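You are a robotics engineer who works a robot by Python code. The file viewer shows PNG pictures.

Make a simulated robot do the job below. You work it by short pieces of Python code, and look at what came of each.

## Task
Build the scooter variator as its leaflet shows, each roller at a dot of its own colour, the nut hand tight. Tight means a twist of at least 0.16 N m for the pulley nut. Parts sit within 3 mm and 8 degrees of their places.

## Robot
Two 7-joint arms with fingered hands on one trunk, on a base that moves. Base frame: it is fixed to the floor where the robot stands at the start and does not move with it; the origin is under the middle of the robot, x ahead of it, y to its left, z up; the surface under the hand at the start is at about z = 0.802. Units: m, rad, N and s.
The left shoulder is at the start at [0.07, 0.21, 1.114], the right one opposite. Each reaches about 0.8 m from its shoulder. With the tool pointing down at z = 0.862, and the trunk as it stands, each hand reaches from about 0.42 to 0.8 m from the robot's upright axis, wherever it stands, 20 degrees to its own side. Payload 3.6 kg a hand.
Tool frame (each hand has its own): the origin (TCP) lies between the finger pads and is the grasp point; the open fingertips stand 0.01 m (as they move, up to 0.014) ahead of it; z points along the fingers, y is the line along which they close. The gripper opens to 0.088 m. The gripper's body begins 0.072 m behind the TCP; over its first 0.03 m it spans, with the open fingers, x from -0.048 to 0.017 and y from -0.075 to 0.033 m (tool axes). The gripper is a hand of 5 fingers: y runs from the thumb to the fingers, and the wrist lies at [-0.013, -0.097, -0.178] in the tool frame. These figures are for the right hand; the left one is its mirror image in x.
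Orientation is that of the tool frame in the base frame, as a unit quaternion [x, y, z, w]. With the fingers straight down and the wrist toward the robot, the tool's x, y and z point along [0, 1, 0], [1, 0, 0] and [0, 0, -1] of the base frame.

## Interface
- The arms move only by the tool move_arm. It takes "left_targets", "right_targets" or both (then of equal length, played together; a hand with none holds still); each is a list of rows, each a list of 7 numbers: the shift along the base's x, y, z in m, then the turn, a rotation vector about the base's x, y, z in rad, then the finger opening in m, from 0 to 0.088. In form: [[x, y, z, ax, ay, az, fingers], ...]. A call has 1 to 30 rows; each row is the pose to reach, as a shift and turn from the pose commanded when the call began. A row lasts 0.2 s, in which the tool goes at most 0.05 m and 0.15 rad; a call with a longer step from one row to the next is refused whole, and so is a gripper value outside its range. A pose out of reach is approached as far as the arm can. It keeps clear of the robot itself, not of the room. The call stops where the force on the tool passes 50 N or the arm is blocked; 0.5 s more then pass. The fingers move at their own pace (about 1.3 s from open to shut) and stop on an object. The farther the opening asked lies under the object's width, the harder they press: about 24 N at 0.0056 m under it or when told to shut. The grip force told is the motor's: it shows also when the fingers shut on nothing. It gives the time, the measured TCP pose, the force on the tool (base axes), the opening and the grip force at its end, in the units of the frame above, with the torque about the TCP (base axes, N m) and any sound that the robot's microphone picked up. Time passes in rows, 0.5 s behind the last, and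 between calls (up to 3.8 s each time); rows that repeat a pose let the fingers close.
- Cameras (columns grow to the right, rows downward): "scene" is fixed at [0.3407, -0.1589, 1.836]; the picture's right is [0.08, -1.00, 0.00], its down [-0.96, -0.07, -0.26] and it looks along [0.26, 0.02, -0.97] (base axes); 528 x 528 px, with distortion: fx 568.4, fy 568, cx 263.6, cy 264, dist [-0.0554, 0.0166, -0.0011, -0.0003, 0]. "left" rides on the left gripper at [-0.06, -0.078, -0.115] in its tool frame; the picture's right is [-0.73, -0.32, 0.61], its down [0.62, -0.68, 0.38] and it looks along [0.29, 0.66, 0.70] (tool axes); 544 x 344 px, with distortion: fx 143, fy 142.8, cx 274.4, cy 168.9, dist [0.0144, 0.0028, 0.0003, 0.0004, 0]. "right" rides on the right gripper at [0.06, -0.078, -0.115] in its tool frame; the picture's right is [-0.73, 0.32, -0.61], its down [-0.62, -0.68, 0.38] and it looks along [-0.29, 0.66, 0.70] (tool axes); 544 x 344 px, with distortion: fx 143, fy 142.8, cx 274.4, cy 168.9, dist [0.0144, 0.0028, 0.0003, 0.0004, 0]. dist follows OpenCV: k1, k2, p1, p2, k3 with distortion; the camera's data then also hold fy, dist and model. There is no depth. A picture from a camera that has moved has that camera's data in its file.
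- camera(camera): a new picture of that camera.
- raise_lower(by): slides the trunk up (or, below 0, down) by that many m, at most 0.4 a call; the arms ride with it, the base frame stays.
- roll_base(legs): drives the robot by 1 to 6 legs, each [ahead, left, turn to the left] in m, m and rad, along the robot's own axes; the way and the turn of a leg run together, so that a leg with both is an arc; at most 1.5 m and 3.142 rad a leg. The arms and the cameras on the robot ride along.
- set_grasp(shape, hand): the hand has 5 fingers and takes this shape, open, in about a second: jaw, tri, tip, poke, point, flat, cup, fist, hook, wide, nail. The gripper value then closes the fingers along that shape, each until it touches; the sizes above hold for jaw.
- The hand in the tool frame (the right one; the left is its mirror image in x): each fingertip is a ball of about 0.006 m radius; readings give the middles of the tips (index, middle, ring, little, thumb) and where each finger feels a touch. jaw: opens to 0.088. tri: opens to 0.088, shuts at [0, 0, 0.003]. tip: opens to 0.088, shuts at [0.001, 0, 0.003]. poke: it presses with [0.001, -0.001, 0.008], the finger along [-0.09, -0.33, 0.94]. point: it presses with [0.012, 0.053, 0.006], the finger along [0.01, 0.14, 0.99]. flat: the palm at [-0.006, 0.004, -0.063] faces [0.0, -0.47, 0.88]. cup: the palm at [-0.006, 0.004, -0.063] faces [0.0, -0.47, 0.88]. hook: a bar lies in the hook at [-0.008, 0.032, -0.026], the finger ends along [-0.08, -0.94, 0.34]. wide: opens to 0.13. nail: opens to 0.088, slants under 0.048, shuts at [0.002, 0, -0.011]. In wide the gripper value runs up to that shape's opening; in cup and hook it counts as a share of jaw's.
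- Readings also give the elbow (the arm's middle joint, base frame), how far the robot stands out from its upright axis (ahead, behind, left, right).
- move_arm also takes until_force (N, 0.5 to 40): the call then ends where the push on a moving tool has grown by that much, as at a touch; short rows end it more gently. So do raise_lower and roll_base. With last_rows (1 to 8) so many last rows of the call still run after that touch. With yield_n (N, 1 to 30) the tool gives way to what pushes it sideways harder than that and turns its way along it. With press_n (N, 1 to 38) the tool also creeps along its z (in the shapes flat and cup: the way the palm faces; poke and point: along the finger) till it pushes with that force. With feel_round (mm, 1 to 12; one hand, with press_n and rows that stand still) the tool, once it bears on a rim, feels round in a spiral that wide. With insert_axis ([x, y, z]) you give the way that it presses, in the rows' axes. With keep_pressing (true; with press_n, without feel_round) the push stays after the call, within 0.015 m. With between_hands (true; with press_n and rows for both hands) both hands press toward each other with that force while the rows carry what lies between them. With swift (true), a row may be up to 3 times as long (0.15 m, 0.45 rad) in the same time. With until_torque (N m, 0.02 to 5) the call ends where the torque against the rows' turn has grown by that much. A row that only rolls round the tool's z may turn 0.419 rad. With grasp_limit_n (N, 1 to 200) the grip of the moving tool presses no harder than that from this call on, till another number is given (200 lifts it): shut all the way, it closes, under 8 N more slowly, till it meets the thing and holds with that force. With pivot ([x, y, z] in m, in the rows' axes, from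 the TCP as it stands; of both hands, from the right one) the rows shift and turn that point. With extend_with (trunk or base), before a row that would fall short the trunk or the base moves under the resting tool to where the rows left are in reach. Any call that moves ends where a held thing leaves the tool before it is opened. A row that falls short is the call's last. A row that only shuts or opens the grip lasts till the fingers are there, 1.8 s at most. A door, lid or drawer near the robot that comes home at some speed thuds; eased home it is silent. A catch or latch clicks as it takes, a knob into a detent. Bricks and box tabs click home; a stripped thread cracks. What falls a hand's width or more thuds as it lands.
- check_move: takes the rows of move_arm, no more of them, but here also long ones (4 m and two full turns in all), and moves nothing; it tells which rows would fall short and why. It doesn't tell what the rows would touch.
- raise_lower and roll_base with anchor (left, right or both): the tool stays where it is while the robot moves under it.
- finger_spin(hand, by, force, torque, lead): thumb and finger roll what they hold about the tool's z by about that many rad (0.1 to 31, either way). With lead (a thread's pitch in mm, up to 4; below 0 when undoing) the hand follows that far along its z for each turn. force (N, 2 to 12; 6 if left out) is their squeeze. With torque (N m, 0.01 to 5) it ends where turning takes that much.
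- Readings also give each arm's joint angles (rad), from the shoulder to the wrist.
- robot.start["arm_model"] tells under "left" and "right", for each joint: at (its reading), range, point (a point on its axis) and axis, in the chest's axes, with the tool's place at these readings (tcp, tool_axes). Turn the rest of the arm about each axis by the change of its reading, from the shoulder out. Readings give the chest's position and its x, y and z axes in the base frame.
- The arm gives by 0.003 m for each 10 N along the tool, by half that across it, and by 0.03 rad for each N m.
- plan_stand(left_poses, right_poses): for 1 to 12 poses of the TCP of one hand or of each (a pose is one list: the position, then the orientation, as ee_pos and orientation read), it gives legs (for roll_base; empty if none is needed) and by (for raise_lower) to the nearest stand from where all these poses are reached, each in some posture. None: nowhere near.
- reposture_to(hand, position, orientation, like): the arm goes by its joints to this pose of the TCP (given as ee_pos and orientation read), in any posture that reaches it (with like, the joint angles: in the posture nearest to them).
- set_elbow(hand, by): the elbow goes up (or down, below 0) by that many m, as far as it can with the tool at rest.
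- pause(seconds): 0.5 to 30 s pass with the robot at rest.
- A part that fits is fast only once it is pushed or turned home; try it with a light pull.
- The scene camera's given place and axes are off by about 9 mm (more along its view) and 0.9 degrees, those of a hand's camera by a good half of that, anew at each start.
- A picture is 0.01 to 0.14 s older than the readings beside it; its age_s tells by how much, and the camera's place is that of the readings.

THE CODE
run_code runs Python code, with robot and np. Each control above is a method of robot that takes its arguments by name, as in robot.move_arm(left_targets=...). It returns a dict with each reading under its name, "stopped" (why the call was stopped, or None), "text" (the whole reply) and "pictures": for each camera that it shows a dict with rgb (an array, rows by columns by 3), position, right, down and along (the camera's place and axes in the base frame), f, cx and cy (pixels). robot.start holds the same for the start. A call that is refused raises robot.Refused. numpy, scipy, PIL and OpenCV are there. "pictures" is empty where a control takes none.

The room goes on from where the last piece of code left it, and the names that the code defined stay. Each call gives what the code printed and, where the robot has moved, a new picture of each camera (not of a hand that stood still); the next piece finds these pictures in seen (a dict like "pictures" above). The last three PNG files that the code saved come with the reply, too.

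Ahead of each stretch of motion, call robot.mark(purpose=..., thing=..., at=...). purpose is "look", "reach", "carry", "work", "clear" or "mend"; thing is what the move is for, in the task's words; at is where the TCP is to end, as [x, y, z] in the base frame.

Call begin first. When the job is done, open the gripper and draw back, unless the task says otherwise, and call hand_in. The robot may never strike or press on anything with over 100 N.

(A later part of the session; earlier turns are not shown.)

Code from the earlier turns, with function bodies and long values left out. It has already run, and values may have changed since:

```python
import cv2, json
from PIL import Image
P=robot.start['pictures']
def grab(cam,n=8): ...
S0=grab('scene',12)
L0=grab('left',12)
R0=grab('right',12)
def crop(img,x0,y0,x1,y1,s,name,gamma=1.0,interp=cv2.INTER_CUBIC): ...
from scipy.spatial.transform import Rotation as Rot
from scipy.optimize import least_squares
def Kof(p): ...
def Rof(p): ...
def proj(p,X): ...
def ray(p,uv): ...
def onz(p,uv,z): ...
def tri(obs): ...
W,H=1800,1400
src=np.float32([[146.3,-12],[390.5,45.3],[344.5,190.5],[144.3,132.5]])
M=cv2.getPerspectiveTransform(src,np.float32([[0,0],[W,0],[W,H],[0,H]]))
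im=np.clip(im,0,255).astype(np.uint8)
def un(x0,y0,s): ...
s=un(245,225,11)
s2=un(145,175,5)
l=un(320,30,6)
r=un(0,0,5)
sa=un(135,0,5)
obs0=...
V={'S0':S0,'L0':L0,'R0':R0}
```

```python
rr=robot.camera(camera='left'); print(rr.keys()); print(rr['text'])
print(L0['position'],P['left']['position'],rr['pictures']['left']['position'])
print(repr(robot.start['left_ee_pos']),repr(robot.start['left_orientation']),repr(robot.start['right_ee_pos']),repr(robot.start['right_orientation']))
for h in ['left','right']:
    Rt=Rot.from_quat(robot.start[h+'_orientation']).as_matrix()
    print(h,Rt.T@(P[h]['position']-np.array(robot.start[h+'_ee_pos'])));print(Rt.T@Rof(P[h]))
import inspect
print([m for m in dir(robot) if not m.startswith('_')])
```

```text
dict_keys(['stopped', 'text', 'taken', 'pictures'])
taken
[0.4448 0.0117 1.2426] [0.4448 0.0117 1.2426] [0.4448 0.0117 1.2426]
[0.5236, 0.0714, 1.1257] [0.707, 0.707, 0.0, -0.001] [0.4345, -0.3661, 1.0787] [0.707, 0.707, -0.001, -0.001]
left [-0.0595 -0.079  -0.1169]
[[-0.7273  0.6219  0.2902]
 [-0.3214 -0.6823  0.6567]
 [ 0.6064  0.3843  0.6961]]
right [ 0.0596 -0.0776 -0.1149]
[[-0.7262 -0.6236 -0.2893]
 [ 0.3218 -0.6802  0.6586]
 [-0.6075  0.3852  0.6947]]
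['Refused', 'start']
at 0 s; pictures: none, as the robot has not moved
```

```python
def corrected(p,d,e=None):
    q=dict(p); R=Rof(p); t=np.array(p['position'],float)
    if e is not None:
        t=t+e[:3]; R=Rot.from_rotvec(e[3:]).as_matrix()@R
    t=t+R@d[:3]; R=R@Rot.from_rotvec(d[3:]).as_matrix()
    q['position']=t; q['right'],q['down'],q['along']=R.T
    return q
camof=lambda n:{'S':'scene','L':'left','R':'right'}[n[0]]
def BA(obs,V,zprior={},sig=0.4,vs=(0.0002,0.0005),verbose=True):
    names=list(obs); views=sorted({c for o in obs.values() for c in o if c[0]!='S'})
    X0=np.array([tri([(V[c],uv) for c,uv in obs[k].items()])[0] for k in names])
    x0=np.r_[np.zeros(18+6*len(views)),X0.ravel()]
    byv={}
    for i,k in enumerate(names):
        for c,uv in obs[k].items(): byv.setdefault(c,[]).append((i,uv))
    def unpack(x):
        D=dict(scene=x[0:6],left=x[6:12],right=x[12:18]); E={v:x[18+6*i:24+6*i] for i,v in enumerate(views)}
        return D,E,x[18+6*len(views):].reshape(-1,3)
    def f(x,det=False):
        D,E,X=unpack(x); out=[];dd={}
        for c,lst in byv.items():
            q=corrected(V[c],D[camof(c)],E.get(c)); idx=[i for i,_ in lst]
            e=proj(q,X[idx])-np.array([uv for _,uv in lst]); out.append(e.ravel()/sig); dd[c]={names[i]:np.round(ee,2) for i,ee in zip(idx,e)}
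        if det: return dd
        out+= [D['scene'][:3]/0.006,D['scene'][3:]/0.01,D['left'][:3]/0.0035,D['left'][3:]/0.006,D['right'][:3]/0.0035,D['right'][3:]/0.006]
        for v in views: out+=[E[v][:3]/vs[0],E[v][3:]/vs[1]]
        for k,(z,sz) in zprior.items(): out.append([(X[names.index(k),2]-z)/sz])
        return np.concatenate(out)
    so=least_squares(f,x0,x_scale=1e-3,loss='soft_l1',f_scale=2.0)
    D,E,X=unpack(so.x); dd=f(so.x,True)
    cov=np.linalg.inv(so.jac.T@so.jac); sd=np.sqrt(np.diag(cov)); sD,sE,sX=unpack(sd)
    if verbose:
        for k in D: print(k,D[k],'+-',sD[k])
        for c in dd: print(c,'rms',np.sqrt(np.mean(np.square(list(dd[c].values())))).round(2),{k:tuple(v) for k,v in dd[c].items() if np.abs(v).max()>0.8})
        for k,x,sx in zip(names,X,sX): print(k,x,(sx*1000).round(1))
    return D,E,dict(zip(names,X))
D,E,X=BA(obs0,V,{'lfBR':(0.803,0.003),'lfBL':(0.803,0.003)})
for h in ['left','right']:
    p0=np.array(robot.start[h+'_ee_pos'])
    for yaw in [-135,-120,-105,-75,-45,-15,15,45,75,105,135]:
        d=np.array([0.597,-0.198,0.85])-p0
        rows=[[*(d*t),0,0,np.radians(yaw)*t,0.04] for t in np.linspace(0.1,1,10)]
        try: print(h,yaw,robot.check_move(**{h+'_targets':rows})['text'][:400])
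        except Exception as e: print(h,yaw,e)
```

```text
he robot looks for a place from which the rows are in reach)
left fingertips at the last pose, as now bent (base frame): [[0.558, -0.228, 0.849], [0.568, -0.239, 0.848], [0.5
left -120 left hand would fall short: row 9, 10 (row 9: the arm is stretched; short by 0.032 m and 0.175 rad; no clear posture reaches the last pose from here; it does with the base 0.2 m ahead and 0.0 to the left; with extend_with the robot looks for a place from which the rows are in reach)
left fingertips at the last pose, as now bent (base frame): [[0.568, -0.237, 0.849], [0.579, -0.245, 0.848], [0.591,
left -105 left hand would fall short: row 9, 10 (row 9: the arm is stretched; short by 0.011 m and 0.052 rad; no clear posture reaches the last pose from here; it does with the base 0.071 m ahead and -0.071 to the left; with extend_with the robot looks for a place from which the rows are in reach)
left fingertips at the last pose, as now bent (base frame): [[0.579, -0.243, 0.849], [0.592, -0.248, 0.848], [0
left -75 left hand would fall short: row 10 (row 10: joint 2 at its end (1 is at the shoulder); short by 0.006 m and 0.017 rad; the last pose is in reach with the trunk moved by -0.05 m; with extend_with the robot looks for a place from which the rows are in reach)
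left fingertips at the last pose, as now bent (base frame): [[0.604, -0.246, 0.849], [0.618, -0.243, 0.848], [0.632, -0.24, 0.851], [0.644, -0.
left -45 every row is in reach
left fingertips at the last pose, as now bent (base frame): [[0.628, -0.235, 0.849], [0.638, -0.226, 0.848], [0.648, -0.216, 0.851], [0.656, -0.206, 0.867], [0.561, -0.162, 0.851]]
left -15 every row is in reach
left fingertips at the last pose, as now bent (base frame): [[0.643, -0.215, 0.849], [0.647, -0.201, 0.848], [0.651, -0.188, 0.851], [0.652, -0.175, 0.867], [0.548, -0.184, 0.851]]
left 15 left hand would fall short: row 10 (row 10: joint 2, 6 at its end (1 is at the shoulder); short by 0.032 m and 0.017 rad; no clear posture reaches the last pose from here; it does with the base 0.1 m ahead and 0.0 to the left; it does with the tool turned by [-0.262, -0.454, 0.0] rad about the base axes; with extend_with the robot looks for a place from which the rows are in reach)
left fingertips
left 45 left hand would fall short: row 8, 9, 10 (row 8: joint 2, 6 at its end (1 is at the shoulder); short by 0.015 m and 0.035 rad; no clear posture reaches the last pose from here; it does with the base 0.0 m ahead and -0.2 to the left; with extend_with the robot looks for a place from which the rows are in reach)
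left fingertips at the last pose, as now bent (base frame): [[0.635, -0.166, 0.849], [0.
left 75 left hand would fall short: row 7, 8, 9, 10 (row 7: the arm would meet the robot's body; short by 0.039 m and 0.14 rad; no clear posture reaches the last pose from here; it does with the base 0.0 m ahead and -0.3 to the left; with extend_with the robot looks for a place from which the rows are in reach)
left fingertips at the last pose, as now bent (base frame): [[0.614, -0.151, 0.849], [0.601, -0
left 105 left hand would fall short: row 5, 6, 7, 8, 9, 10 (row 5: the arm would meet the robot's body; short by 0.004 m and 0.017 rad; no clear posture reaches the last pose from here; it does with the base 0.212 m ahead and -0.212 to the left; with extend_with the robot looks for a place from which the rows are in reach)
left fingertips at the last pose, as now bent (base frame): [[0.589, -0.149, 0.849],
left 135 left hand would fall short: row 5, 6, 7, 8, 9, 10 (row 5: the arm would meet the robot's body; short by 0.036 m and 0.227 rad; no clear posture reaches the last pose from here; it does with the base 0.212 m ahead and -0.212 to the left; with extend_with the robot looks for a place from which the rows are in reach)
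left fingertips at the last pose, as now bent (base frame): [[0.565, -0.159, 0.849],
right -135 right hand would fall short: row 6, 7, 8, 9, 10 (row 6: joint 2, 6 at its end (1 is at the shoulder); short by 0.023 m and 0.175 rad; no clear posture reaches the last pose from here; it does with the base 0.1 m ahead and 0.0 to the left and the trunk moved by 0.15; it does with the tool turned by [0.192, -0.192, 0.0] rad about the base axes; with extend_with the robot looks for a place from which
right -120 right hand would fall short: row 6, 7, 8, 9, 10 (row 6: joint 2, 6 at its end (1 is at the shoulder); short by 0.008 m and 0.052 rad; no clear posture reaches the last pose from here; it does with the base 0.1 m ahead and 0.0 to the left and the trunk moved by 0.15; it does with the tool turned by [0.227, -0.14, 0.0] rad about the base axes; with extend_with the robot looks for a place from which 
right -105 right hand would fall short: row 7, 8, 9, 10 (row 7: joint 2, 6 at its end (1 is at the shoulder); short by 0.023 m and 0.122 rad; the last pose is in reach with the trunk moved by 0.1 m; with extend_with the robot looks for a place from which the rows are in reach)
right fingertips at the last pose, as now bent (base frame): [[0.588, -0.246, 0.849], [0.575, -0.243, 0.848], [0.561, -0.24, 0.851], 
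right -75 right hand would fall short: row 8, 9, 10 (row 8: joint 1, 2, 6 at its end (1 is at the shoulder); short by 0.009 m and 0.035 rad; another posture of the arm reaches the last pose; with extend_with the robot looks for a place from which the rows are in reach)
right fingertips at the last pose, as now bent (base frame): [[0.614, -0.243, 0.849], [0.601, -0.248, 0.848], [0.587, -0.252, 0.851], [0.574
right -45 right hand would fall short: row 9, 10 (row 9: joint 1, 2 at its end (1 is at the shoulder); short by 0.011 m and 0.017 rad; another posture of the arm reaches the last pose; with extend_with the robot looks for a place from which the rows are in reach)
right fingertips at the last pose, as now bent (base frame): [[0.634, -0.229, 0.849], [0.625, -0.239, 0.848], [0.615, -0.249, 0.851], [0.605, -0.2
right -15 right hand would fall short: row 10 (row 10: joint 1, 2 at its end (1 is at the shoulder); short by 0.011 m and 0.0 rad; another posture of the arm reaches the last pose; with extend_with the robot looks for a place from which the rows are in reach)
right fingertips at the last pose, as now bent (base frame): [[0.645, -0.205, 0.849], [0.642, -0.219, 0.848], [0.639, -0.233, 0.851], [0.633, -0.245, 
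right 15 every row is in reach
right fingertips at the last pose, as now bent (base frame): [[0.642, -0.18, 0.849], [0.647, -0.193, 0.848], [0.651, -0.207, 0.851], [0.652, -0.22, 0.867], [0.548, -0.21, 0.85]]
right 45 every row is in reach
right fingertips at the last pose, as now bent (base frame): [[0.627, -0.159, 0.849], [0.638, -0.168, 0.848], [0.648, -0.178, 0.851], [0.656, -0.189, 0.867], [0.561, -0.233, 0.85]]
right 75 right hand would fall short: row 10 (row 10: joint 1, 5 at its end (1 is at the shoulder); short by 0.031 m and 0.122 rad; another posture of the arm reaches the last pose; with extend_with the robot looks for a place from which the rows are in reach)
right fingertips at the last pose, as now bent (base frame): [[0.604, -0.149, 0.849], [0.618, -0.151, 0.848], [0.632, -0.155, 0.851], [0.644, -0.16,
right 105 right hand would fall short: row 9, 10 (row 9: joint 1, 5 at its end (1 is at the shoulder); short by 0.029 m and 0.157 rad; another posture of the arm reaches the last pose; with extend_with the robot looks for a place from which the rows are in reach)
right fingertips at the last pose, as now bent (base frame): [[0.579, -0.151, 0.849], [0.592, -0.147, 0.848], [0.606, -0.143, 0.851], [0.619, -0.1
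right 135 right hand would fall short: row 8, 9, 10 (row 8: joint 1, 5 at its end (1 is at the shoulder); short by 0.02 m and 0.14 rad; no clear posture reaches the last pose from here; it does with the base 0.1 m ahead and 0.0 to the left; it does with the tool turned by [-0.367, -0.367, 0.0] rad about the base axes; with extend_with the robot looks for a place from which the rows are in reach)
right finge
at 0 s; pictures: scene
```

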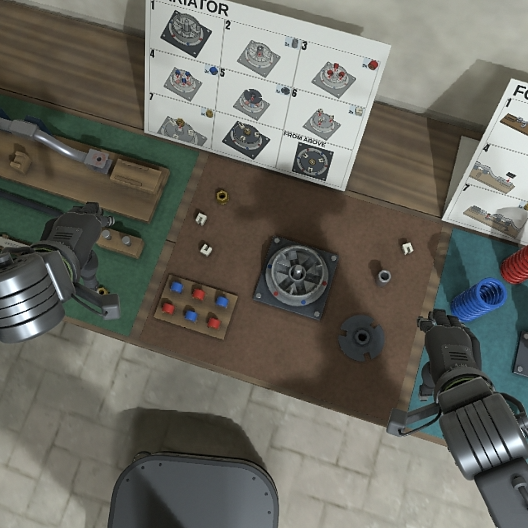

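```python
for k in D: print(k,D[k])
for k in X: print(k,X[k],end='; ')
print()
AM=robot.start['arm_model']
def rodr(a,t):
    K=np.array([[0,-a[2],a[1]],[a[2],0,-a[0]],[-a[1],a[0],0]]); return np.eye(3)+np.sin(t)*K+(1-np.cos(t))*K@K
ARM={}
for h in ['left','right']:
    m=AM[h]; ax=np.array(m['axis']); ax/=np.linalg.norm(ax,axis=1,keepdims=True)
    ARM[h]=dict(at=np.array(m['at']),rng=np.array(m['range']),pt=np.array(m['point']),ax=ax,tcp=np.array(m['tcp']),R=np.array(m['tool_axes']).T)
def fk(h,q,jac=False):
    m=ARM[h]; R=np.eye(3); t=np.zeros(3); A=[];Pn=[]
    for i in range(7):
        A.append(R@m['ax'][i]); Pn.append(R@m['pt'][i]+t)
        Ri=rodr(m['ax'][i],q[i]-m['at'][i]); t=t+R@(m['pt'][i]-Ri@m['pt'][i]); R=R@Ri
    p=R@m['tcp']+t; Rt=R@m['R']
    if jac:
        A=np.array(A);Pn=np.array(Pn); return p,Rt,np.r_[np.cross(A,p-Pn).T,A.T],Pn
    return p,Rt
def Rdown(yaw):
    return Rot.from_euler('z',yaw,degrees=True).as_matrix()@np.array([[0,1,0],[1,0,0],[0,0,-1.]])
def ik(h,p,R,q0,it=60,cen=0.05):
    q=np.array(q0,float); rng=ARM[h]['rng']; mid=rng.mean(1); half=(rng[:,1]-rng[:,0])/2
    for i in range(it):
        pp,RR,J,Pn=fk(h,q,True); e=np.r_[p-pp,0.3*Rot.from_matrix(R@RR.T).as_rotvec()]; J=J.copy(); J[3:]*=0.3
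        Jp=J.T@np.linalg.inv(J@J.T+1e-5*np.eye(6)); dq=Jp@e
        if i<it-6:
            g=-((q-mid)/half)**7/half; dq+=cen*10*(np.eye(7)-Jp@J)@g
        n=np.abs(dq).max(); 
        if n>0.3: dq*=0.3/n
        q=np.clip(q+dq,rng[:,0],rng[:,1])
    pp,RR,J,Pn=fk(h,q,True); err=np.linalg.norm(np.r_[p-pp,0.3*Rot.from_matrix(R@RR.T).as_rotvec()])
    return q,err,np.minimum(q-rng[:,0],rng[:,1]-q).min(),Pn[3]
edge=onz(corrected(S0,D['scene']),[[140,345],[385,426],[60,319]],0.802); print('bench edge',edge)
print('trunk top?',onz(corrected(S0,D['scene']),[[195,452],[130,462],[265,462]],1.3))
rs=np.random.RandomState(0)
def sols(h,p,R,n=10):
    out=[]
    for i in range(n):
        rng=ARM[h]['rng']; q0=rng[:,0]+(rng[:,1]-rng[:,0])*rs.rand(7)
        q,err,mg,el=ik(h,p,R,q0)
        if err<0.001 and not any(np.abs(q-o[0]).max()<0.35 for o in out): out.append((q,mg,el))
    return out
chest=np.array([0.0025,-0.0007,1.1155])
for yaw in [-75,-45,-15,15,45,75,105]:
    for q,mg,el in sols('right',np.array([0.597,-0.198,0.85])-chest,Rdown(yaw),14): print(yaw,q.round(2),round(mg,2),(el+chest).round(2))
```

```text
scene [ 0.0015  0.0024 -0.0018  0.0027 -0.0041 -0.0106]
left [-0.0005  0.0036 -0.0027 -0.0013  0.0048  0.0008]
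right [ 0.0008 -0.0016  0.0071 -0.0079  0.0045  0.0012]
bTL [ 0.6649 -0.1555  0.8085]; bTR [ 0.638  -0.2648  0.8105]; bBL [ 0.5542 -0.1305  0.8109]; bBR [ 0.5296 -0.2398  0.8108]; dL [ 0.6084 -0.1464  0.8241]; dFL [ 0.5585 -0.1617  0.8238]; dF [ 0.5469 -0.213   0.8235]; dR [ 0.584  -0.2487  0.8269]; sleeve [ 0.6061 -0.3563  0.834 ]; nut [ 0.7439 -0.0426  0.8137]; hub [ 0.4939 -0.3246  0.8127]; tTR [ 0.551  -0.0922  0.8095]; tBR [ 0.4687 -0.0739  0.8066]; tBL [0.4976 0.0565 0.8115]; tTL [0.5825 0.0398 0.8023]; lfBR [ 0.7798 -0.2791  0.8015]; lfBL [0.8701 0.1289 0.8056]; lfTR [ 0.9243 -0.3115  1.0628]; pBR [ 0.5195 -0.246   0.8069]; pBL [ 0.5476 -0.1211  0.8084]; r00 [0.555  0.0207 0.8181]; r01 [ 0.5454 -0.0213  0.8183]; r02 [ 0.5358 -0.0655  0.8174]; r10 [0.5138 0.0304 0.8201]; r11 [ 0.5045 -0.0123  0.8189]; r12 [ 0.4948 -0.0551  0.8187]; 
bench edge [[ 0.445   0.0762  0.802 ]
 [ 0.3404 -0.3741  0.802 ]
 [ 0.4791  0.2315  0.802 ]]
trunk top? [[ 0.3017 -0.1008  1.3   ]
 [ 0.2876 -0.0433  1.3   ]
 [ 0.2987 -0.1647  1.3   ]]
-75 [ 1.89  0.21 -2.46  1.32 -1.53  1.31 -0.82] 0.1 [ 0.37 -0.26  1.19]
-75 [ 1.88  0.21 -2.46  1.32  1.61 -1.31  2.32] 0.1 [ 0.37 -0.26  1.19]
-45 [ 1.84  0.46 -2.27  1.57  1.17 -1.22  2.04] 0.19 [ 0.35 -0.33  1.17]
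-45 [ 1.85  0.45 -2.29  1.57 -1.96  1.21 -1.1 ] 0.21 [ 0.35 -0.32  1.18]
-15 [ 1.68  0.71 -2.01  1.69 -2.23  1.07 -1.62] 0.35 [ 0.32 -0.39  1.13]
-15 [ 1.63  0.73 -1.93  1.69  0.89 -1.1   1.49] 0.31 [ 0.32 -0.39  1.12]
15 [ 1.13  0.83 -1.23  1.66  0.93 -1.04  0.6 ] 0.37 [ 0.28 -0.42  1.03]
15 [ 1.47  0.86 -1.71  1.66  1.05 -0.84  0.76] 0.57 [ 0.29 -0.42  1.09]
45 [ 1.95 -0.32  2.51  1.49  1.79  1.02  1.1 ] 0.06 [ 0.35 -0.13  1.2 ]
45 [ 1.01  0.78 -1.    1.48 -1.82  1.06  2.89] 0.11 [ 0.28 -0.41  1.01]
45 [ 1.69  0.81 -2.04  1.48 -1.28  0.56  2.88] 0.13 [ 0.3  -0.41  1.13]
45 [-1.15  2.56  0.53  1.49 -0.43  0.3   2.35] 0.0 [ 0.32 -0.37  1.2 ]
45 [ 1.14  0.83 -1.21  1.48  1.42 -0.95 -0.22] 0.46 [ 0.28 -0.42  1.03]
75 [ 1.34  0.74 -1.47  1.19  1.98 -1.07 -1.03] 0.34 [ 0.31 -0.39  1.06]
75 [ 1.52  0.73 -1.78  1.19 -0.92  0.96  2.03] 0.46 [ 0.32 -0.39  1.1 ]
75 [ 1.86 -0.19  2.5   1.19 -1.66 -1.28 -2.21] 0.06 [ 0.37 -0.17  1.18]
75 [ 1.86 -0.19  2.51  1.19  1.48  1.27  0.93] 0.06 [ 0.37 -0.17  1.18]
105 [ 1.51  0.5  -1.85  0.77  2.42 -1.38 -1.73] 0.03 [ 0.35 -0.33  1.09]
105 [ 1.59  0.47 -2.06  0.77 -0.53  1.34  1.35] 0.07 [ 0.36 -0.33  1.11]
at 0 s; pictures: none, as the robot has not moved
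```

```python
from PIL import ImageDraw
def ortho(p,c,z,half=0.02,n=400,gamma=0.8,grid=0.005,img=None):
    # top view: up = +x, left = +y
    u=(np.arange(n)+0.5)/n*2*half-half
    XX=c[0]-u[:,None]+0*u[None,:]; YY=c[1]-u[None,:]+0*u[:,None]
    uv=proj(p,np.stack([XX.ravel(),YY.ravel(),np.full(n*n,z)],1)).astype(np.float32).reshape(n,n,2)
    src=p['f32'] if 'f32' in p else p['rgb'].astype(np.float32)
    a=cv2.remap(src if img is None else img,uv[...,0],uv[...,1],cv2.INTER_CUBIC)
    a=(255*(np.clip(a,0,255)/255)**gamma).astype(np.uint8)
    im=Image.fromarray(a)
    if grid:
        d=ImageDraw.Draw(im); k=int(half/grid)
        for i in range(-k,k+1):
            for j in range(-k,k+1):
                x=n/2+i*grid/half*n/2-0.5; y=n/2+j*grid/half*n/2-0.5; rr=2 if i==0 and j==0 else 0.8
                d.ellipse([x-rr,y-rr,x+rr,y+rr],fill=(0,255,0))
    return im
def tile(ims,cols,name):
    w=max(i.size[0] for i in ims);h=max(i.size[1] for i in ims); rows=(len(ims)+cols-1)//cols
    T=Image.new('RGB',(w*cols,h*rows))
    for k,i in enumerate(ims): T.paste(i,((k%cols)*w,(k//cols)*h))
    T.save(name)
C={k:corrected(V[k],D[camof(k)]) for k in V}
sl={k:onz(C['S0'],s2(*uv),0.814)[0] for k,uv in dict(A=(281,218),B=(306,374),C=(1313,366)).items()}
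print(sl)
ims=[]
for cam in ['S0','L0','R0']:
    for k in 'ABC': ims.append(ortho(C[cam],sl[k],0.814,n=360))
    ims.append(ortho(C[cam],X['nut'],0.8137,n=360))
tile(ims,4,'a.png')
Hc=np.mean([X[k] for k in ['bTL','bTR','bBL','bBR']],0); print(Hc)
tile([ortho(C[c],Hc,0.836,half=0.065,n=600,grid=0.01) for c in ['S0','L0','R0']],3,'b.png')
```

```text
{'A': array([ 0.6938, -0.0082,  0.814 ]), 'B': array([ 0.6328, -0.0247,  0.814 ]), 'C': array([ 0.6687, -0.4024,  0.814 ])}
[ 0.5967 -0.1976  0.8102]
at 0 s; pictures: a.png, b.png
```

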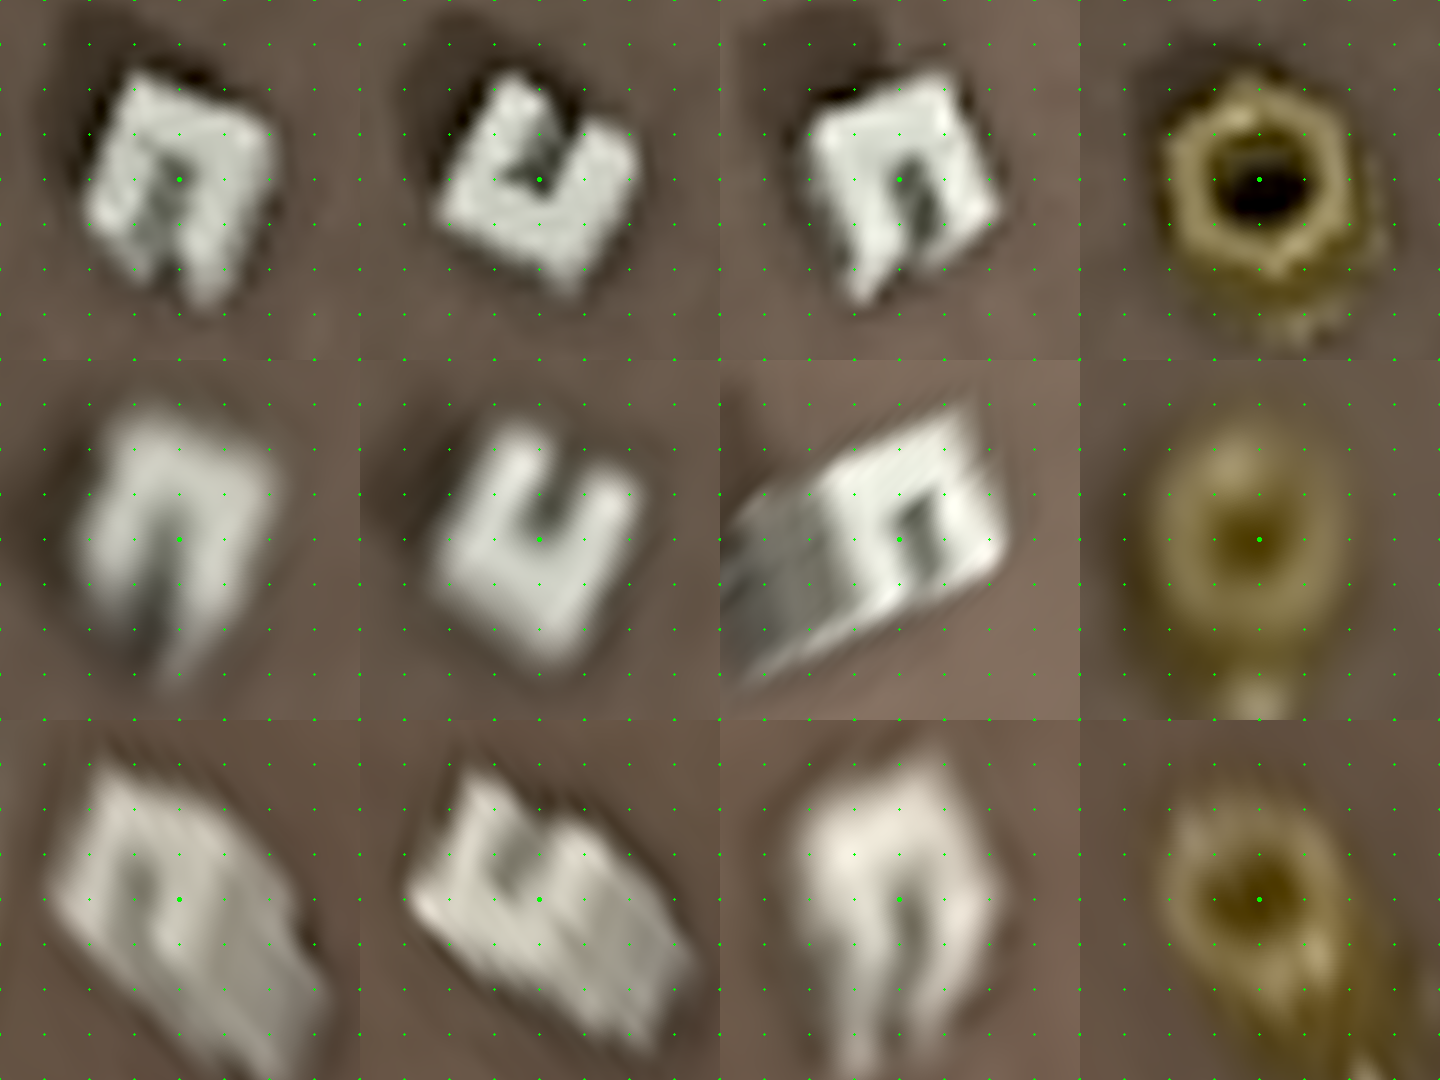

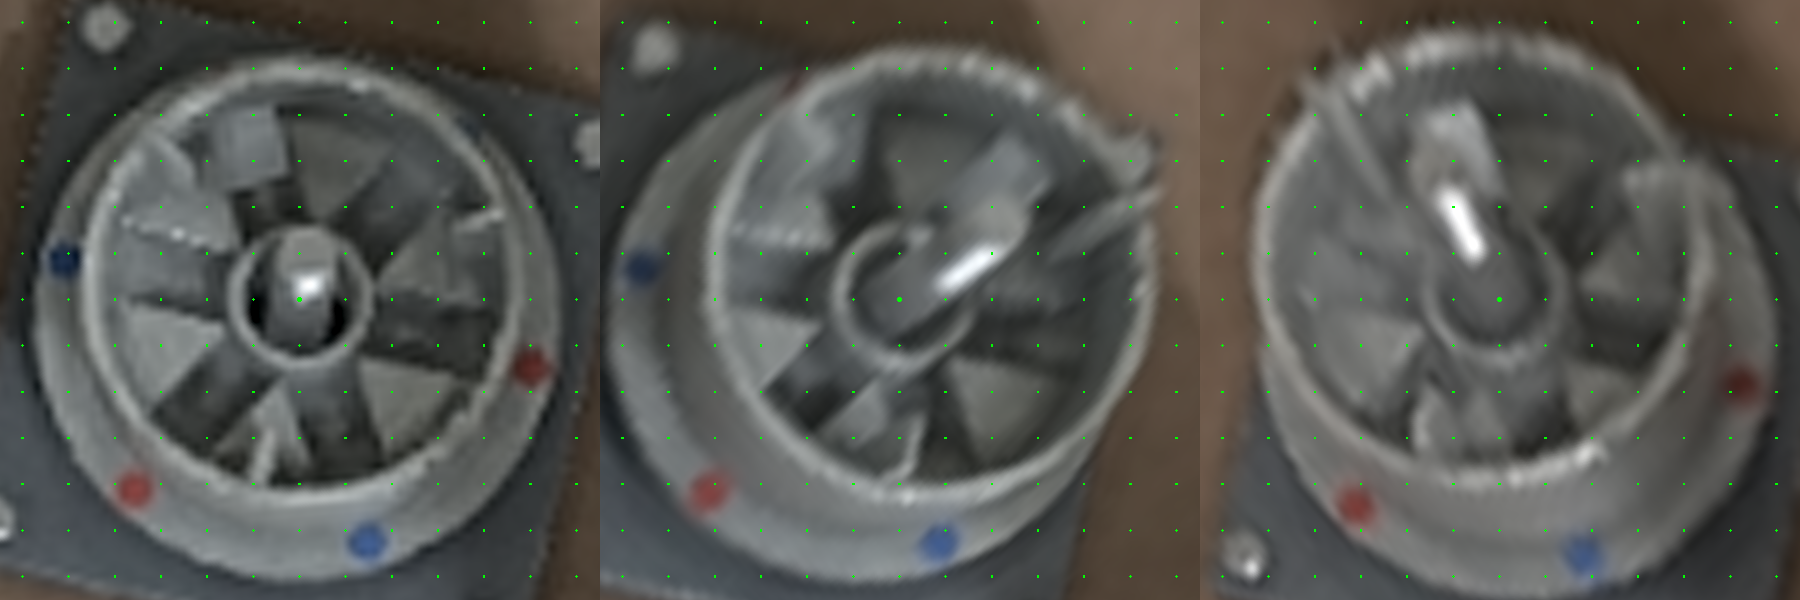

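```python
import time
# analytic sweep over the elbow's swivel (vectorised)
def build(h):
    m=ARM[h]; pt,ax=m['pt'],m['ax']
    def meet(idx):
        A=sum(np.eye(3)-np.outer(ax[i],ax[i]) for i in idx); b=sum((np.eye(3)-np.outer(ax[i],ax[i]))@pt[i] for i in idx); x=np.linalg.solve(A,b)
        return x,[np.linalg.norm(np.cross(x-pt[i],ax[i])) for i in idx]
    return meet([0,1,2]),meet([4,5,6])
print(build('right'),build('left'))
def sub3(axs,Rm):
    # all angle triples (2 branches) with R(a0,t0)R(a1,t1)R(a2,t2)=Rm ; Rm (n,3,3)
    a0,a1,a2=axs; c=np.einsum('i,nij,j->n',a0,Rm,a2)
    k=(a0@a1)*(a1@a2); A=a0@a2-k; B=a0@np.cross(a1,a2); r=np.hypot(A,B); ph=np.arctan2(B,A)
    ok=np.abs((c-k)/r)<=1; dl=np.arccos(np.clip((c-k)/r,-1,1)); out=[]
    def ang(a,u,v):
        u=u-np.outer(u@a,a); v=v-np.outer(v@a,a); return np.arctan2(np.cross(u,v)@a,(u*v).sum(1))
    for sg in (1,-1):
        t1=ph+sg*dl; R1=Rot.from_rotvec(np.outer(t1,a1)).as_matrix()
        t0=ang(a0,R1@a2,Rm@a2); t2=-ang(a2,np.einsum('nji,j->ni',R1,a0),np.einsum('nji,j->ni',Rm,a0))
        out.append((np.stack([t0,t1,t2],1),ok))
    return out
GEO={h:(build(h)[0][0],build(h)[1][0]) for h in ARM}
def sweep(h,p,R,n=72):
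    m=ARM[h]; S,W=GEO[h]; Rr=R@m['R'].T; Wt=p+Rr@(W-m['tcp']); d=np.linalg.norm(Wt-S)
    q4=np.linspace(m['rng'][3,0],m['rng'][3,1],200); R4=Rot.from_rotvec(np.outer(q4-m['at'][3],m['ax'][3])).as_matrix()
    Ws=R4@(W-m['pt'][3])+m['pt'][3]; ds=np.linalg.norm(Ws-S,axis=1); i0=np.argmax(ds)
    if d>ds.max() or d<ds[-1]: return None
    q4=np.interp(-d,-ds[i0:],q4[i0:]); R4=rodr(m['ax'][3],q4-m['at'][3]); w=R4@(W-m['pt'][3])+m['pt'][3]-S
    u=(Wt-S)/d; R0=Rot.align_vectors([u],[w/np.linalg.norm(w)])[0].as_matrix()
    Rs=Rot.from_rotvec(np.outer(np.linspace(0,2*np.pi,n,endpoint=False),u)).as_matrix()@R0
    Rw=np.transpose(Rs@R4,(0,2,1))@Rr; el=S+Rs@(m['pt'][3]-S); Q=[];EL=[]
    for ts,ok in sub3(m['ax'][:3],Rs):
        for tw,ok2 in sub3(m['ax'][4:],Rw):
            q=np.c_[ts,np.full(n,q4-m['at'][3]),tw]+m['at']; mid=m['rng'].mean(1); q=(q-mid+np.pi)%(2*np.pi)-np.pi+mid
            Q.append(q[ok&ok2]);EL.append(el[ok&ok2])
    Q=np.concatenate(Q);EL=np.concatenate(EL); mg=np.minimum(Q-m['rng'][:,0],m['rng'][:,1]-Q); mg[:,3]=np.minimum(mg[:,3],(ds.max()-d)*10)
    return Q,mg.min(1),EL
def marg(h,pos,yaw,st,full=False):
    Rb=Rot.from_euler('z',st[2],degrees=True).as_matrix(); c=np.array([st[0],st[1],1.1155+st[3]])
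    o=sweep(h,Rb.T@(np.array(pos)-c),Rb.T@Rdown(yaw))
    if o is None: return -1
    Q,mg,EL=o; sg=1 if h=='right' else -1
    fam=(Q[:,0]>0.3)&(Q[:,2]<0)&(Q[:,5]<0)
    if not fam.any(): return -1
    i=np.argmax(np.where(fam,mg,-9))
    return (mg[i],Q[i],Rb@EL[i]+c) if full else mg[i]
Hx,Hy=0.5967,-0.1976
def at(a,r,z): return [Hx+r*np.cos(np.radians(a)),Hy+r*np.sin(np.radians(a)),z]
PO={'t1':([0.555,0.02,0.82],-13),'t2':([0.514,0.03,0.82],-13),'t3':([0.495,-0.055,0.82],-13),
'r-73a':(at(17,.027,.84),-73),'r-73b':(at(197,.027,.84),-73),'r-13':(at(77,.027,.84),-13),'r47a':(at(137,.027,.84),47),'r47b':(at(317,.027,.84),47),
'A70':([0.694,-0.008,0.815],70),'A-110':([0.694,-0.008,0.815],-110),'B64':([0.633,-0.025,0.815],64),'B-116':([0.633,-0.025,0.815],-116),'C-68':([0.669,-0.402,0.815],-68),'C112':([0.669,-0.402,0.815],112),
's-43':(at(47,.036,.85),-43),'s77':(at(167,.036,.85),77),'s17':(at(287,.036,.85),17),'s-103':(at(167,.036,.85),-103),'s137':(at(47,.036,.85),137),'nut20':([0.744,-0.043,0.812],20),'nut-20':([0.744,-0.043,0.812],-20)}
t=time.time()
for st in [(0,0,0,0),(0.08,0,0,0),(0.08,0,-13,0),(0.08,0,0,0.08)]:
    for h in ['right','left']: print(st,h,' '.join('%s:%.2f'%(k,marg(h,*v,st)) for k,v in PO.items()))
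print(time.time()-t)
```

```text
((array([ 0.0676, -0.2092,  0.0005]), [np.float64(4.1255743485050906e-05), np.float64(1.858079384595681e-05), np.float64(5.103276525777941e-05)]), (array([ 0.333 , -0.3767,  0.1453]), [np.float64(8.79441163486393e-06), np.float64(1.7271635852565023e-05), np.float64(1.924462298256683e-05)])) ((array([0.0676, 0.2114, 0.0001]), [np.float64(1.5144615784286549e-05), np.float64(1.3900378744865336e-05), np.float64(1.6754986136951868e-05)]), (array([0.422 , 0.086 , 0.1923]), [np.float64(2.516025233393538e-05), np.float64(1.536163846253089e-05), np.float64(2.2998806633931256e-05)]))
(0, 0, 0, 0) right t1:0.33 t2:0.29 t3:0.26 r-73a:0.11 r-73b:0.09 r-13:0.43 r47a:0.73 r47b:0.71 A70:-1.00 A-110:-1.00 B64:0.45 B-116:-1.00 C-68:0.24 C112:-1.00 s-43:0.23 s77:0.56 s17:0.69 s-103:-0.04 s137:-1.00 nut20:-1.00 nut-20:-1.00
(0, 0, 0, 0) left t1:0.50 t2:0.45 t3:0.41 r-73a:-1.00 r-73b:0.10 r-13:0.14 r47a:-1.00 r47b:-1.00 A70:-1.00 A-110:-1.00 B64:-1.00 B-116:-1.00 C-68:-1.00 C112:-1.00 s-43:0.15 s77:-1.00 s17:-1.00 s-103:-1.00 s137:-1.00 nut20:-1.00 nut-20:-1.00
(0.08, 0, 0, 0) right t1:0.26 t2:0.24 t3:0.19 r-73a:0.08 r-73b:0.07 r-13:0.33 r47a:0.58 r47b:0.73 A70:0.51 A-110:-1.00 B64:0.77 B-116:-0.33 C-68:0.24 C112:-1.00 s-43:0.17 s77:0.61 s17:0.57 s-103:0.02 s137:-0.02 nut20:0.62 nut-20:0.40
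(0.08, 0, 0, 0) left t1:0.38 t2:0.31 t3:0.33 r-73a:0.28 r-73b:0.33 r-13:0.25 r47a:-0.21 r47b:-1.00 A70:-0.07 A-110:-1.00 B64:0.05 B-116:0.25 C-68:-1.00 C112:-1.00 s-43:0.37 s77:-1.00 s17:-0.23 s-103:0.30 s137:-1.00 nut20:0.15 nut-20:0.36
(0.08, 0, -13, 0) right t1:0.22 t2:0.18 t3:0.27 r-73a:0.13 r-73b:0.12 r-13:0.40 r47a:0.72 r47b:0.73 A70:0.03 A-110:-1.00 B64:0.57 B-116:-1.00 C-68:0.27 C112:-1.00 s-43:0.24 s77:0.61 s17:0.66 s-103:0.03 s137:-1.00 nut20:0.13 nut-20:0.03
(0.08, 0, -13, 0) left t1:0.29 t2:0.17 t3:0.24 r-73a:0.66 r-73b:0.66 r-13:0.39 r47a:-0.00 r47b:-0.11 A70:0.05 A-110:0.30 B64:0.08 B-116:0.41 C-68:-1.00 C112:-1.00 s-43:0.60 s77:-0.22 s17:0.09 s-103:0.64 s137:-1.00 nut20:0.34 nut-20:0.63
(0.08, 0, 0, 0.08) right t1:0.23 t2:0.20 t3:0.14 r-73a:0.13 r-73b:0.07 r-13:0.34 r47a:0.71 r47b:0.85 A70:0.28 A-110:-1.00 B64:0.80 B-116:-1.00 C-68:0.33 C112:-1.00 s-43:0.20 s77:0.69 s17:0.69 s-103:0.04 s137:-0.00 nut20:0.38 nut-20:0.27
(0.08, 0, 0, 0.08) left t1:0.38 t2:0.30 t3:0.29 r-73a:0.21 r-73b:0.28 r-13:0.24 r47a:-1.00 r47b:-1.00 A70:-1.00 A-110:-1.00 B64:0.04 B-116:0.04 C-68:-1.00 C112:-1.00 s-43:0.33 s77:-1.00 s17:-1.00 s-103:0.24 s137:-1.00 nut20:-1.00 nut-20:0.13
0.616462230682373
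at 0 s; pictures: none, as the robot has not moved
```

```python
import itertools
res=[]
o1=['t1','t2','t3','r-73a','r-73b','r-13','r47a','r47b','A70','B64','s-43','s17','nut20']
o2r=['t1','t2','t3','r-13','r47a','r47b','A70','s77','C-68','s17','nut20']; o2l=['t1','t3','r-73a','r-73b','B-116','s-43']
t=time.time()
for st in itertools.product([0.04,0.08,0.12],[-0.05,0,0.05,0.1,0.15,0.2],[-25,-13,0],[-0.05,0,0.06]):
    # keep the base's front corners 3 cm behind the bench edge
    hd=np.radians(st[2]); n=np.array([np.cos(np.radians(-13.1)),np.sin(np.radians(-13.1))])
    cl=min((edge[0][:2]-(np.array(st[:2])+np.array([[np.cos(hd),-np.sin(hd)],[np.sin(hd),np.cos(hd)]])@[0.27,sy]))@n for sy in (-0.2,0.2))
    if cl<0.02: continue
    mr={k:marg('right',*PO[k],st) for k in set(o1+o2r+['s-103','C112'])}; ml={k:marg('left',*PO[k],st) for k in o2l}
    a=min(min(mr[k] for k in o1),max(min(mr['C-68'],mr['s-103']),min(mr['C112'],mr['s77'])))
    b=min(min(mr[k] for k in o2r),min(ml.values()))
    res.append((a,b,st,cl,mr,ml))
print(time.time()-t)
for r_ in sorted(res,key=lambda r:-r[0])[:6]: print('R',round(r_[0],2),r_[2],round(r_[3],3),{k:round(float(v),2) for k,v in r_[4].items() if v<0.3})
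for r_ in sorted(res,key=lambda r:-r[1])[:8]: print('B',round(r_[1],2),r_[2],round(r_[3],3),{k:round(float(v),2) for k,v in r_[4].items() if v<0.35 and k in o2r},{k:round(float(v),2) for k,v in r_[5].items() if v<0.35})
crop(R0['f32'],0,170,200,344,5,'a.png',0.6); crop(L0['f32'],200,200,544,344,4,'b.png',0.6)
```

```text
12.344836473464966
R 0.08 (0.12, 0, -13, 0.06) 0.029 {'s-43': 0.23, 'A70': 0.25, 'C112': -1.0, 't3': 0.18, 's-103': 0.08, 'r-73b': 0.12, 't1': 0.19, 'r-73a': 0.15, 'C-68': 0.28, 't2': 0.13}
R 0.07 (0.12, 0.15, -13, 0.06) 0.063 {'s-43': 0.27, 'C112': -1.0, 't3': 0.19, 's-103': 0.07, 'r-73b': 0.12, 't1': 0.27, 'r-73a': 0.17, 'C-68': 0.28, 't2': 0.2}
R 0.06 (0.12, 0.1, -13, 0.06) 0.052 {'s-43': 0.26, 'C112': -1.0, 't3': 0.15, 's-103': 0.06, 'r-73b': 0.12, 't1': 0.24, 'r-73a': 0.15, 't2': 0.19}
R 0.06 (0.12, 0.15, -25, -0.05) 0.028 {'A70': 0.15, 'C112': -1.0, 't3': 0.27, 's-103': 0.06, 'r-73b': 0.18, 'r-73a': 0.18, 'C-68': 0.12}
R 0.06 (0.12, 0, -13, 0) 0.029 {'s-43': 0.22, 'C112': -1.0, 't3': 0.24, 's-103': 0.06, 'r-73b': 0.12, 't1': 0.21, 'r-73a': 0.12, 'C-68': 0.25, 't2': 0.15}
R 0.05 (0.12, 0.05, -13, 0) 0.04 {'s-43': 0.23, 'C112': -1.0, 't3': 0.22, 's-103': 0.05, 'r-73b': 0.12, 't1': 0.28, 'r-73a': 0.14, 'C-68': 0.29, 't2': 0.24}
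B 0.22 (0.08, 0.1, -13, -0.05) 0.091 {'A70': 0.22, 't3': 0.28, 't1': 0.34, 'C-68': 0.34, 't2': 0.32} {'t1': 0.34, 't3': 0.33, 'r-73a': 0.31, 'r-73b': 0.33}
B 0.22 (0.12, 0.05, -13, 0) 0.04 {'t3': 0.22, 't1': 0.28, 'C-68': 0.29, 't2': 0.24} {'t1': 0.23, 't3': 0.23}
B 0.2 (0.12, 0.05, -13, -0.05) 0.04 {'t3': 0.2, 't1': 0.32, 'C-68': 0.24, 't2': 0.28} {'t1': 0.24, 't3': 0.3}
B 0.2 (0.12, 0.1, -13, 0) 0.052 {'t3': 0.2, 't1': 0.28, 'C-68': 0.33, 't2': 0.26} {'t1': 0.27, 't3': 0.24, 'r-73b': 0.35}
B 0.19 (0.08, 0, 0, 0) 0.03 {'t3': 0.19, 'r-13': 0.33, 't1': 0.26, 'C-68': 0.24, 't2': 0.24} {'t3': 0.33, 'r-73a': 0.28, 'r-73b': 0.33, 'B-116': 0.25}
B 0.19 (0.08, 0.05, -13, -0.05) 0.079 {'A70': 0.19, 't3': 0.28, 'nut20': 0.31, 't1': 0.33, 'C-68': 0.29, 't2': 0.29} {'t1': 0.3, 't3': 0.31}
B 0.17 (0.08, 0, 0, -0.05) 0.03 {'t3': 0.21, 'r-13': 0.28, 't1': 0.28, 'C-68': 0.17, 't2': 0.3} {'r-73a': 0.3, 'r-73b': 0.34, 'B-116': 0.23}
B 0.15 (0.12, 0.05, -13, 0.06) 0.04 {'A70': 0.33, 't3': 0.15, 't1': 0.26, 'C-68': 0.33, 't2': 0.21} {'t1': 0.21, 't3': 0.18}
at 0 s; pictures: a.png, b.png
```

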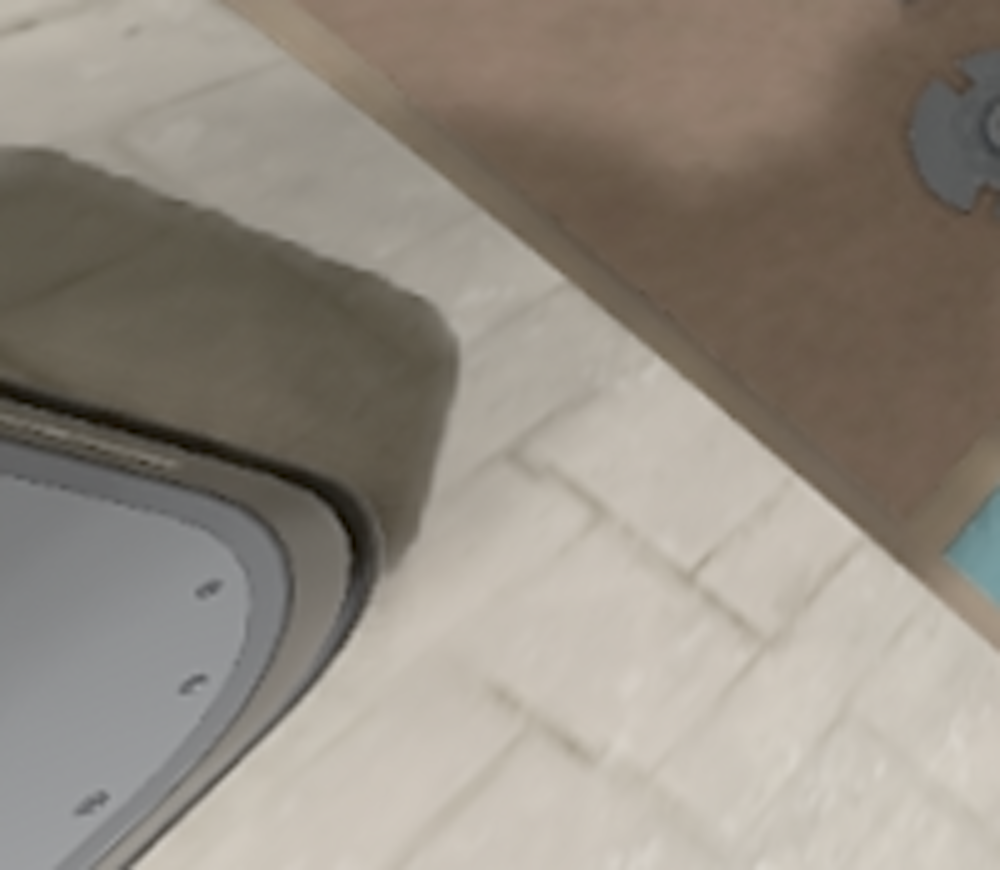

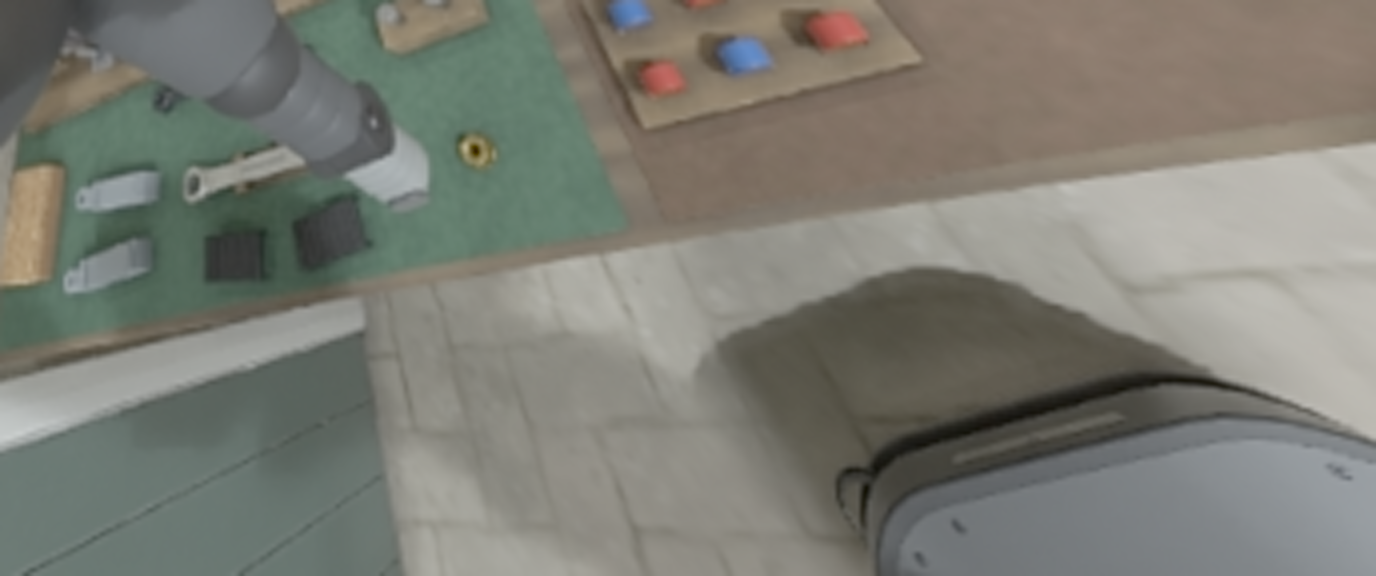

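```python
print('cabinet foot',onz(C['L0'],[[301,340],[293,290]],0.0),'base front',onz(C['S0'],[[195,452]],0.25))
PO['slv']=([0.606,-0.356,0.83],15); PO['slvH']=([Hx,Hy,0.89],15); PO['pl']=([0.494,-0.325,0.815],45); PO['plH']=([Hx,Hy,0.88],11); PO['t2h']=([0.514,0.03,0.89],-13);PO['t3h']=([0.495,-0.055,0.89],-13)
for st in [(0.095,0.08,-13,0),(0.095,0.08,-13,-0.03),(0.10,0.06,-10,0),(0.10,0.08,-10,-0.02),(0.11,0.1,-13,0)]:
    print(st,'R',' '.join('%s:%.2f'%(k,marg('right',*PO[k],st)) for k in o2r+['slv','slvH','pl','plH','t2h','t3h']))
    print('   L',' '.join('%s:%.2f'%(k,marg('left',*PO[k],st)) for k in o2l+['t2','r-13','nut-20','t2h','t3h']))
st=(0.10,0.08,-13,0)
for k in ['slv','slvH','t3','r47a','pl','C-68','A70']: print(k,marg('right',*PO[k],st,True))
```

```text
cabinet foot [[0.2394 0.8899 0.    ]
 [0.4852 0.8263 0.    ]] base front [[0.2308 0.016  0.25  ]]
(0.095, 0.08, -13, 0) R t1:0.32 t2:0.28 t3:0.24 r-13:0.43 r47a:0.74 r47b:0.71 A70:0.27 s77:0.54 C-68:0.35 s17:0.70 nut20:0.41 slv:0.76 slvH:0.64 pl:0.68 plH:0.61 t2h:0.35 t3h:0.23
   L t1:0.27 t3:0.27 r-73a:0.40 r-73b:0.40 B-116:0.46 s-43:0.44 t2:0.23 r-13:0.26 nut-20:0.58 t2h:0.23 t3h:0.35
(0.095, 0.08, -13, -0.03) R t1:0.32 t2:0.29 t3:0.24 r-13:0.43 r47a:0.72 r47b:0.67 A70:0.33 s77:0.51 C-68:0.31 s17:0.68 nut20:0.47 slv:0.73 slvH:0.61 pl:0.66 plH:0.60 t2h:0.37 t3h:0.22
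   L t1:0.29 t3:0.29 r-73a:0.41 r-73b:0.41 B-116:0.44 s-43:0.44 t2:0.25 r-13:0.25 nut-20:0.58 t2h:0.21 t3h:0.36
(0.1, 0.06, -10, 0) R t1:0.28 t2:0.27 t3:0.19 r-13:0.38 r47a:0.70 r47b:0.70 A70:0.42 s77:0.55 C-68:0.32 s17:0.68 nut20:0.54 slv:0.78 slvH:0.58 pl:0.68 plH:0.57 t2h:0.32 t3h:0.20
   L t1:0.29 t3:0.28 r-73a:0.40 r-73b:0.40 B-116:0.45 s-43:0.44 t2:0.22 r-13:0.26 nut-20:0.59 t2h:0.20 t3h:0.35
(0.1, 0.08, -10, -0.02) R t1:0.31 t2:0.27 t3:0.21 r-13:0.41 r47a:0.70 r47b:0.68 A70:0.48 s77:0.50 C-68:0.30 s17:0.68 nut20:0.61 slv:0.75 slvH:0.59 pl:0.67 plH:0.57 t2h:0.35 t3h:0.16
   L t1:0.30 t3:0.29 r-73a:0.33 r-73b:0.33 B-116:0.43 s-43:0.38 t2:0.26 r-13:0.21 nut-20:0.54 t2h:0.25 t3h:0.35
(0.11, 0.1, -13, 0) R t1:0.30 t2:0.26 t3:0.20 r-13:0.44 r47a:0.73 r47b:0.70 A70:0.43 s77:0.53 C-68:0.36 s17:0.71 nut20:0.57 slv:0.75 slvH:0.62 pl:0.65 plH:0.61 t2h:0.33 t3h:0.16
   L t1:0.28 t3:0.26 r-73a:0.34 r-73b:0.34 B-116:0.48 s-43:0.38 t2:0.22 r-13:0.21 nut-20:0.55 t2h:0.24 t3h:0.32
slv (np.float64(0.7651760999067716), array([ 1.4413,  1.0402, -1.7333,  1.4654,  1.5876, -0.6485, -0.0848]), array([ 0.236 , -0.4227,  1.0887]))
slvH (np.float64(0.6425712434852695), array([ 1.7225,  0.8888, -1.9222,  1.87  ,  1.1936, -0.7711,  0.6841]), array([ 0.2772, -0.4023,  1.1392]))
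t3 (np.float64(0.23329553990752805), array([ 1.8929,  0.2654, -2.3323,  2.225 ,  0.7485, -1.1785,  2.26  ]), array([ 0.39  , -0.2633,  1.1931]))
r47a (np.float64(0.7389538500758834), array([ 1.5086,  0.8914, -1.8   ,  1.7408,  1.6604, -0.6748, -0.2835]), array([ 0.2777, -0.4024,  1.0967]))
pl (np.float64(0.6839260898628017), array([ 1.3572,  1.2899, -1.7072,  1.7453,  1.9266, -0.7298, -0.8079]), array([ 0.1609, -0.4431,  1.0887]))
C-68 (np.float64(0.34573988407973344), array([ 1.6359,  0.5382, -2.2064,  1.0486,  1.2191, -1.068 ,  1.7158]), array([ 0.3568, -0.3347,  1.1174]))
A70 (np.float64(0.32252289648355914), array([ 1.4024,  0.1264, -1.7165,  0.8527,  2.0835, -0.8894, -0.9524]), array([ 0.4118, -0.2171,  1.0608]))
at 0 s; pictures: none, as the robot has not moved
```

```python
LOG=[]
def show(r,h=None,keys=None):
    LOG.append(r); global last; last=r
    t=r['text'].split('\n')
    skip=('chest axes','trunk travel','stands out','_shape')
    for line in t:
        if any(s_ in line for s_ in skip): continue
        if h and line.startswith('left_' if h=='right' else 'right_'): continue
        if keys and ':' in line and (line.startswith(h+'_') or line.startswith('robot x') or line.startswith('chest')) and not any(k in line for k in keys): continue
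        print(line)
robot.mark(purpose='reach',thing='variator: stand square to the bench',at=[0.441,-0.374,1.079])
r=robot.roll_base(legs=[[0.0903,0.0908,-0.227]]); show(r)
```

```text
time: 2.0
left_ee_pos: [0.6256, 0.0305, 1.1274]
left_orientation: [0.782, 0.623, 0.0, -0.001]
left_force: [0.5, 0.2, 0.4]
left_ft_torque: [0.0, 0.01, 0.0]
left_finger_gap: 0.0877
left_finger_force: 0.0
left_fingertips: [[-0.0051, 0.0486, 0.0024], [0.0087, 0.0506, 0.0032], [0.0229, 0.0495, -0.0008], [0.0362, 0.0483, -0.0166], [0.001, -0.0501, 0.0013]]
left_joint angles: [2.187, 0.55, -1.723, 1.777, 1.511, -1.414, 1.234]
left_elbow: [0.4728, 0.3497, 1.2694]
right_ee_pos: [0.4405, -0.3756, 1.0781]
right_orientation: [0.783, 0.622, 0.001, -0.002]
right_force: [0.4, -0.4, -0.2]
right_ft_torque: [-0.01, 0.03, 0.0]
right_finger_gap: 0.0875
right_finger_force: 0.3
right_fingertips: [[0.0046, 0.0492, 0.0024], [-0.0091, 0.0496, 0.0033], [-0.0241, 0.05, -0.0006], [-0.0357, 0.0481, -0.0165], [-0.0002, -0.0502, 0.0011]]
right_joint angles: [0.257, 1.93, 0.028, 2.108, 1.682, -1.08, 0.588]
right_elbow: [0.0533, -0.4215, 1.2261]
robot x, y, heading: [0.099, 0.079, -0.229]
chest position: [0.1015, 0.0779, 1.1143]
at 2 s; pictures: scene, right, left
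```

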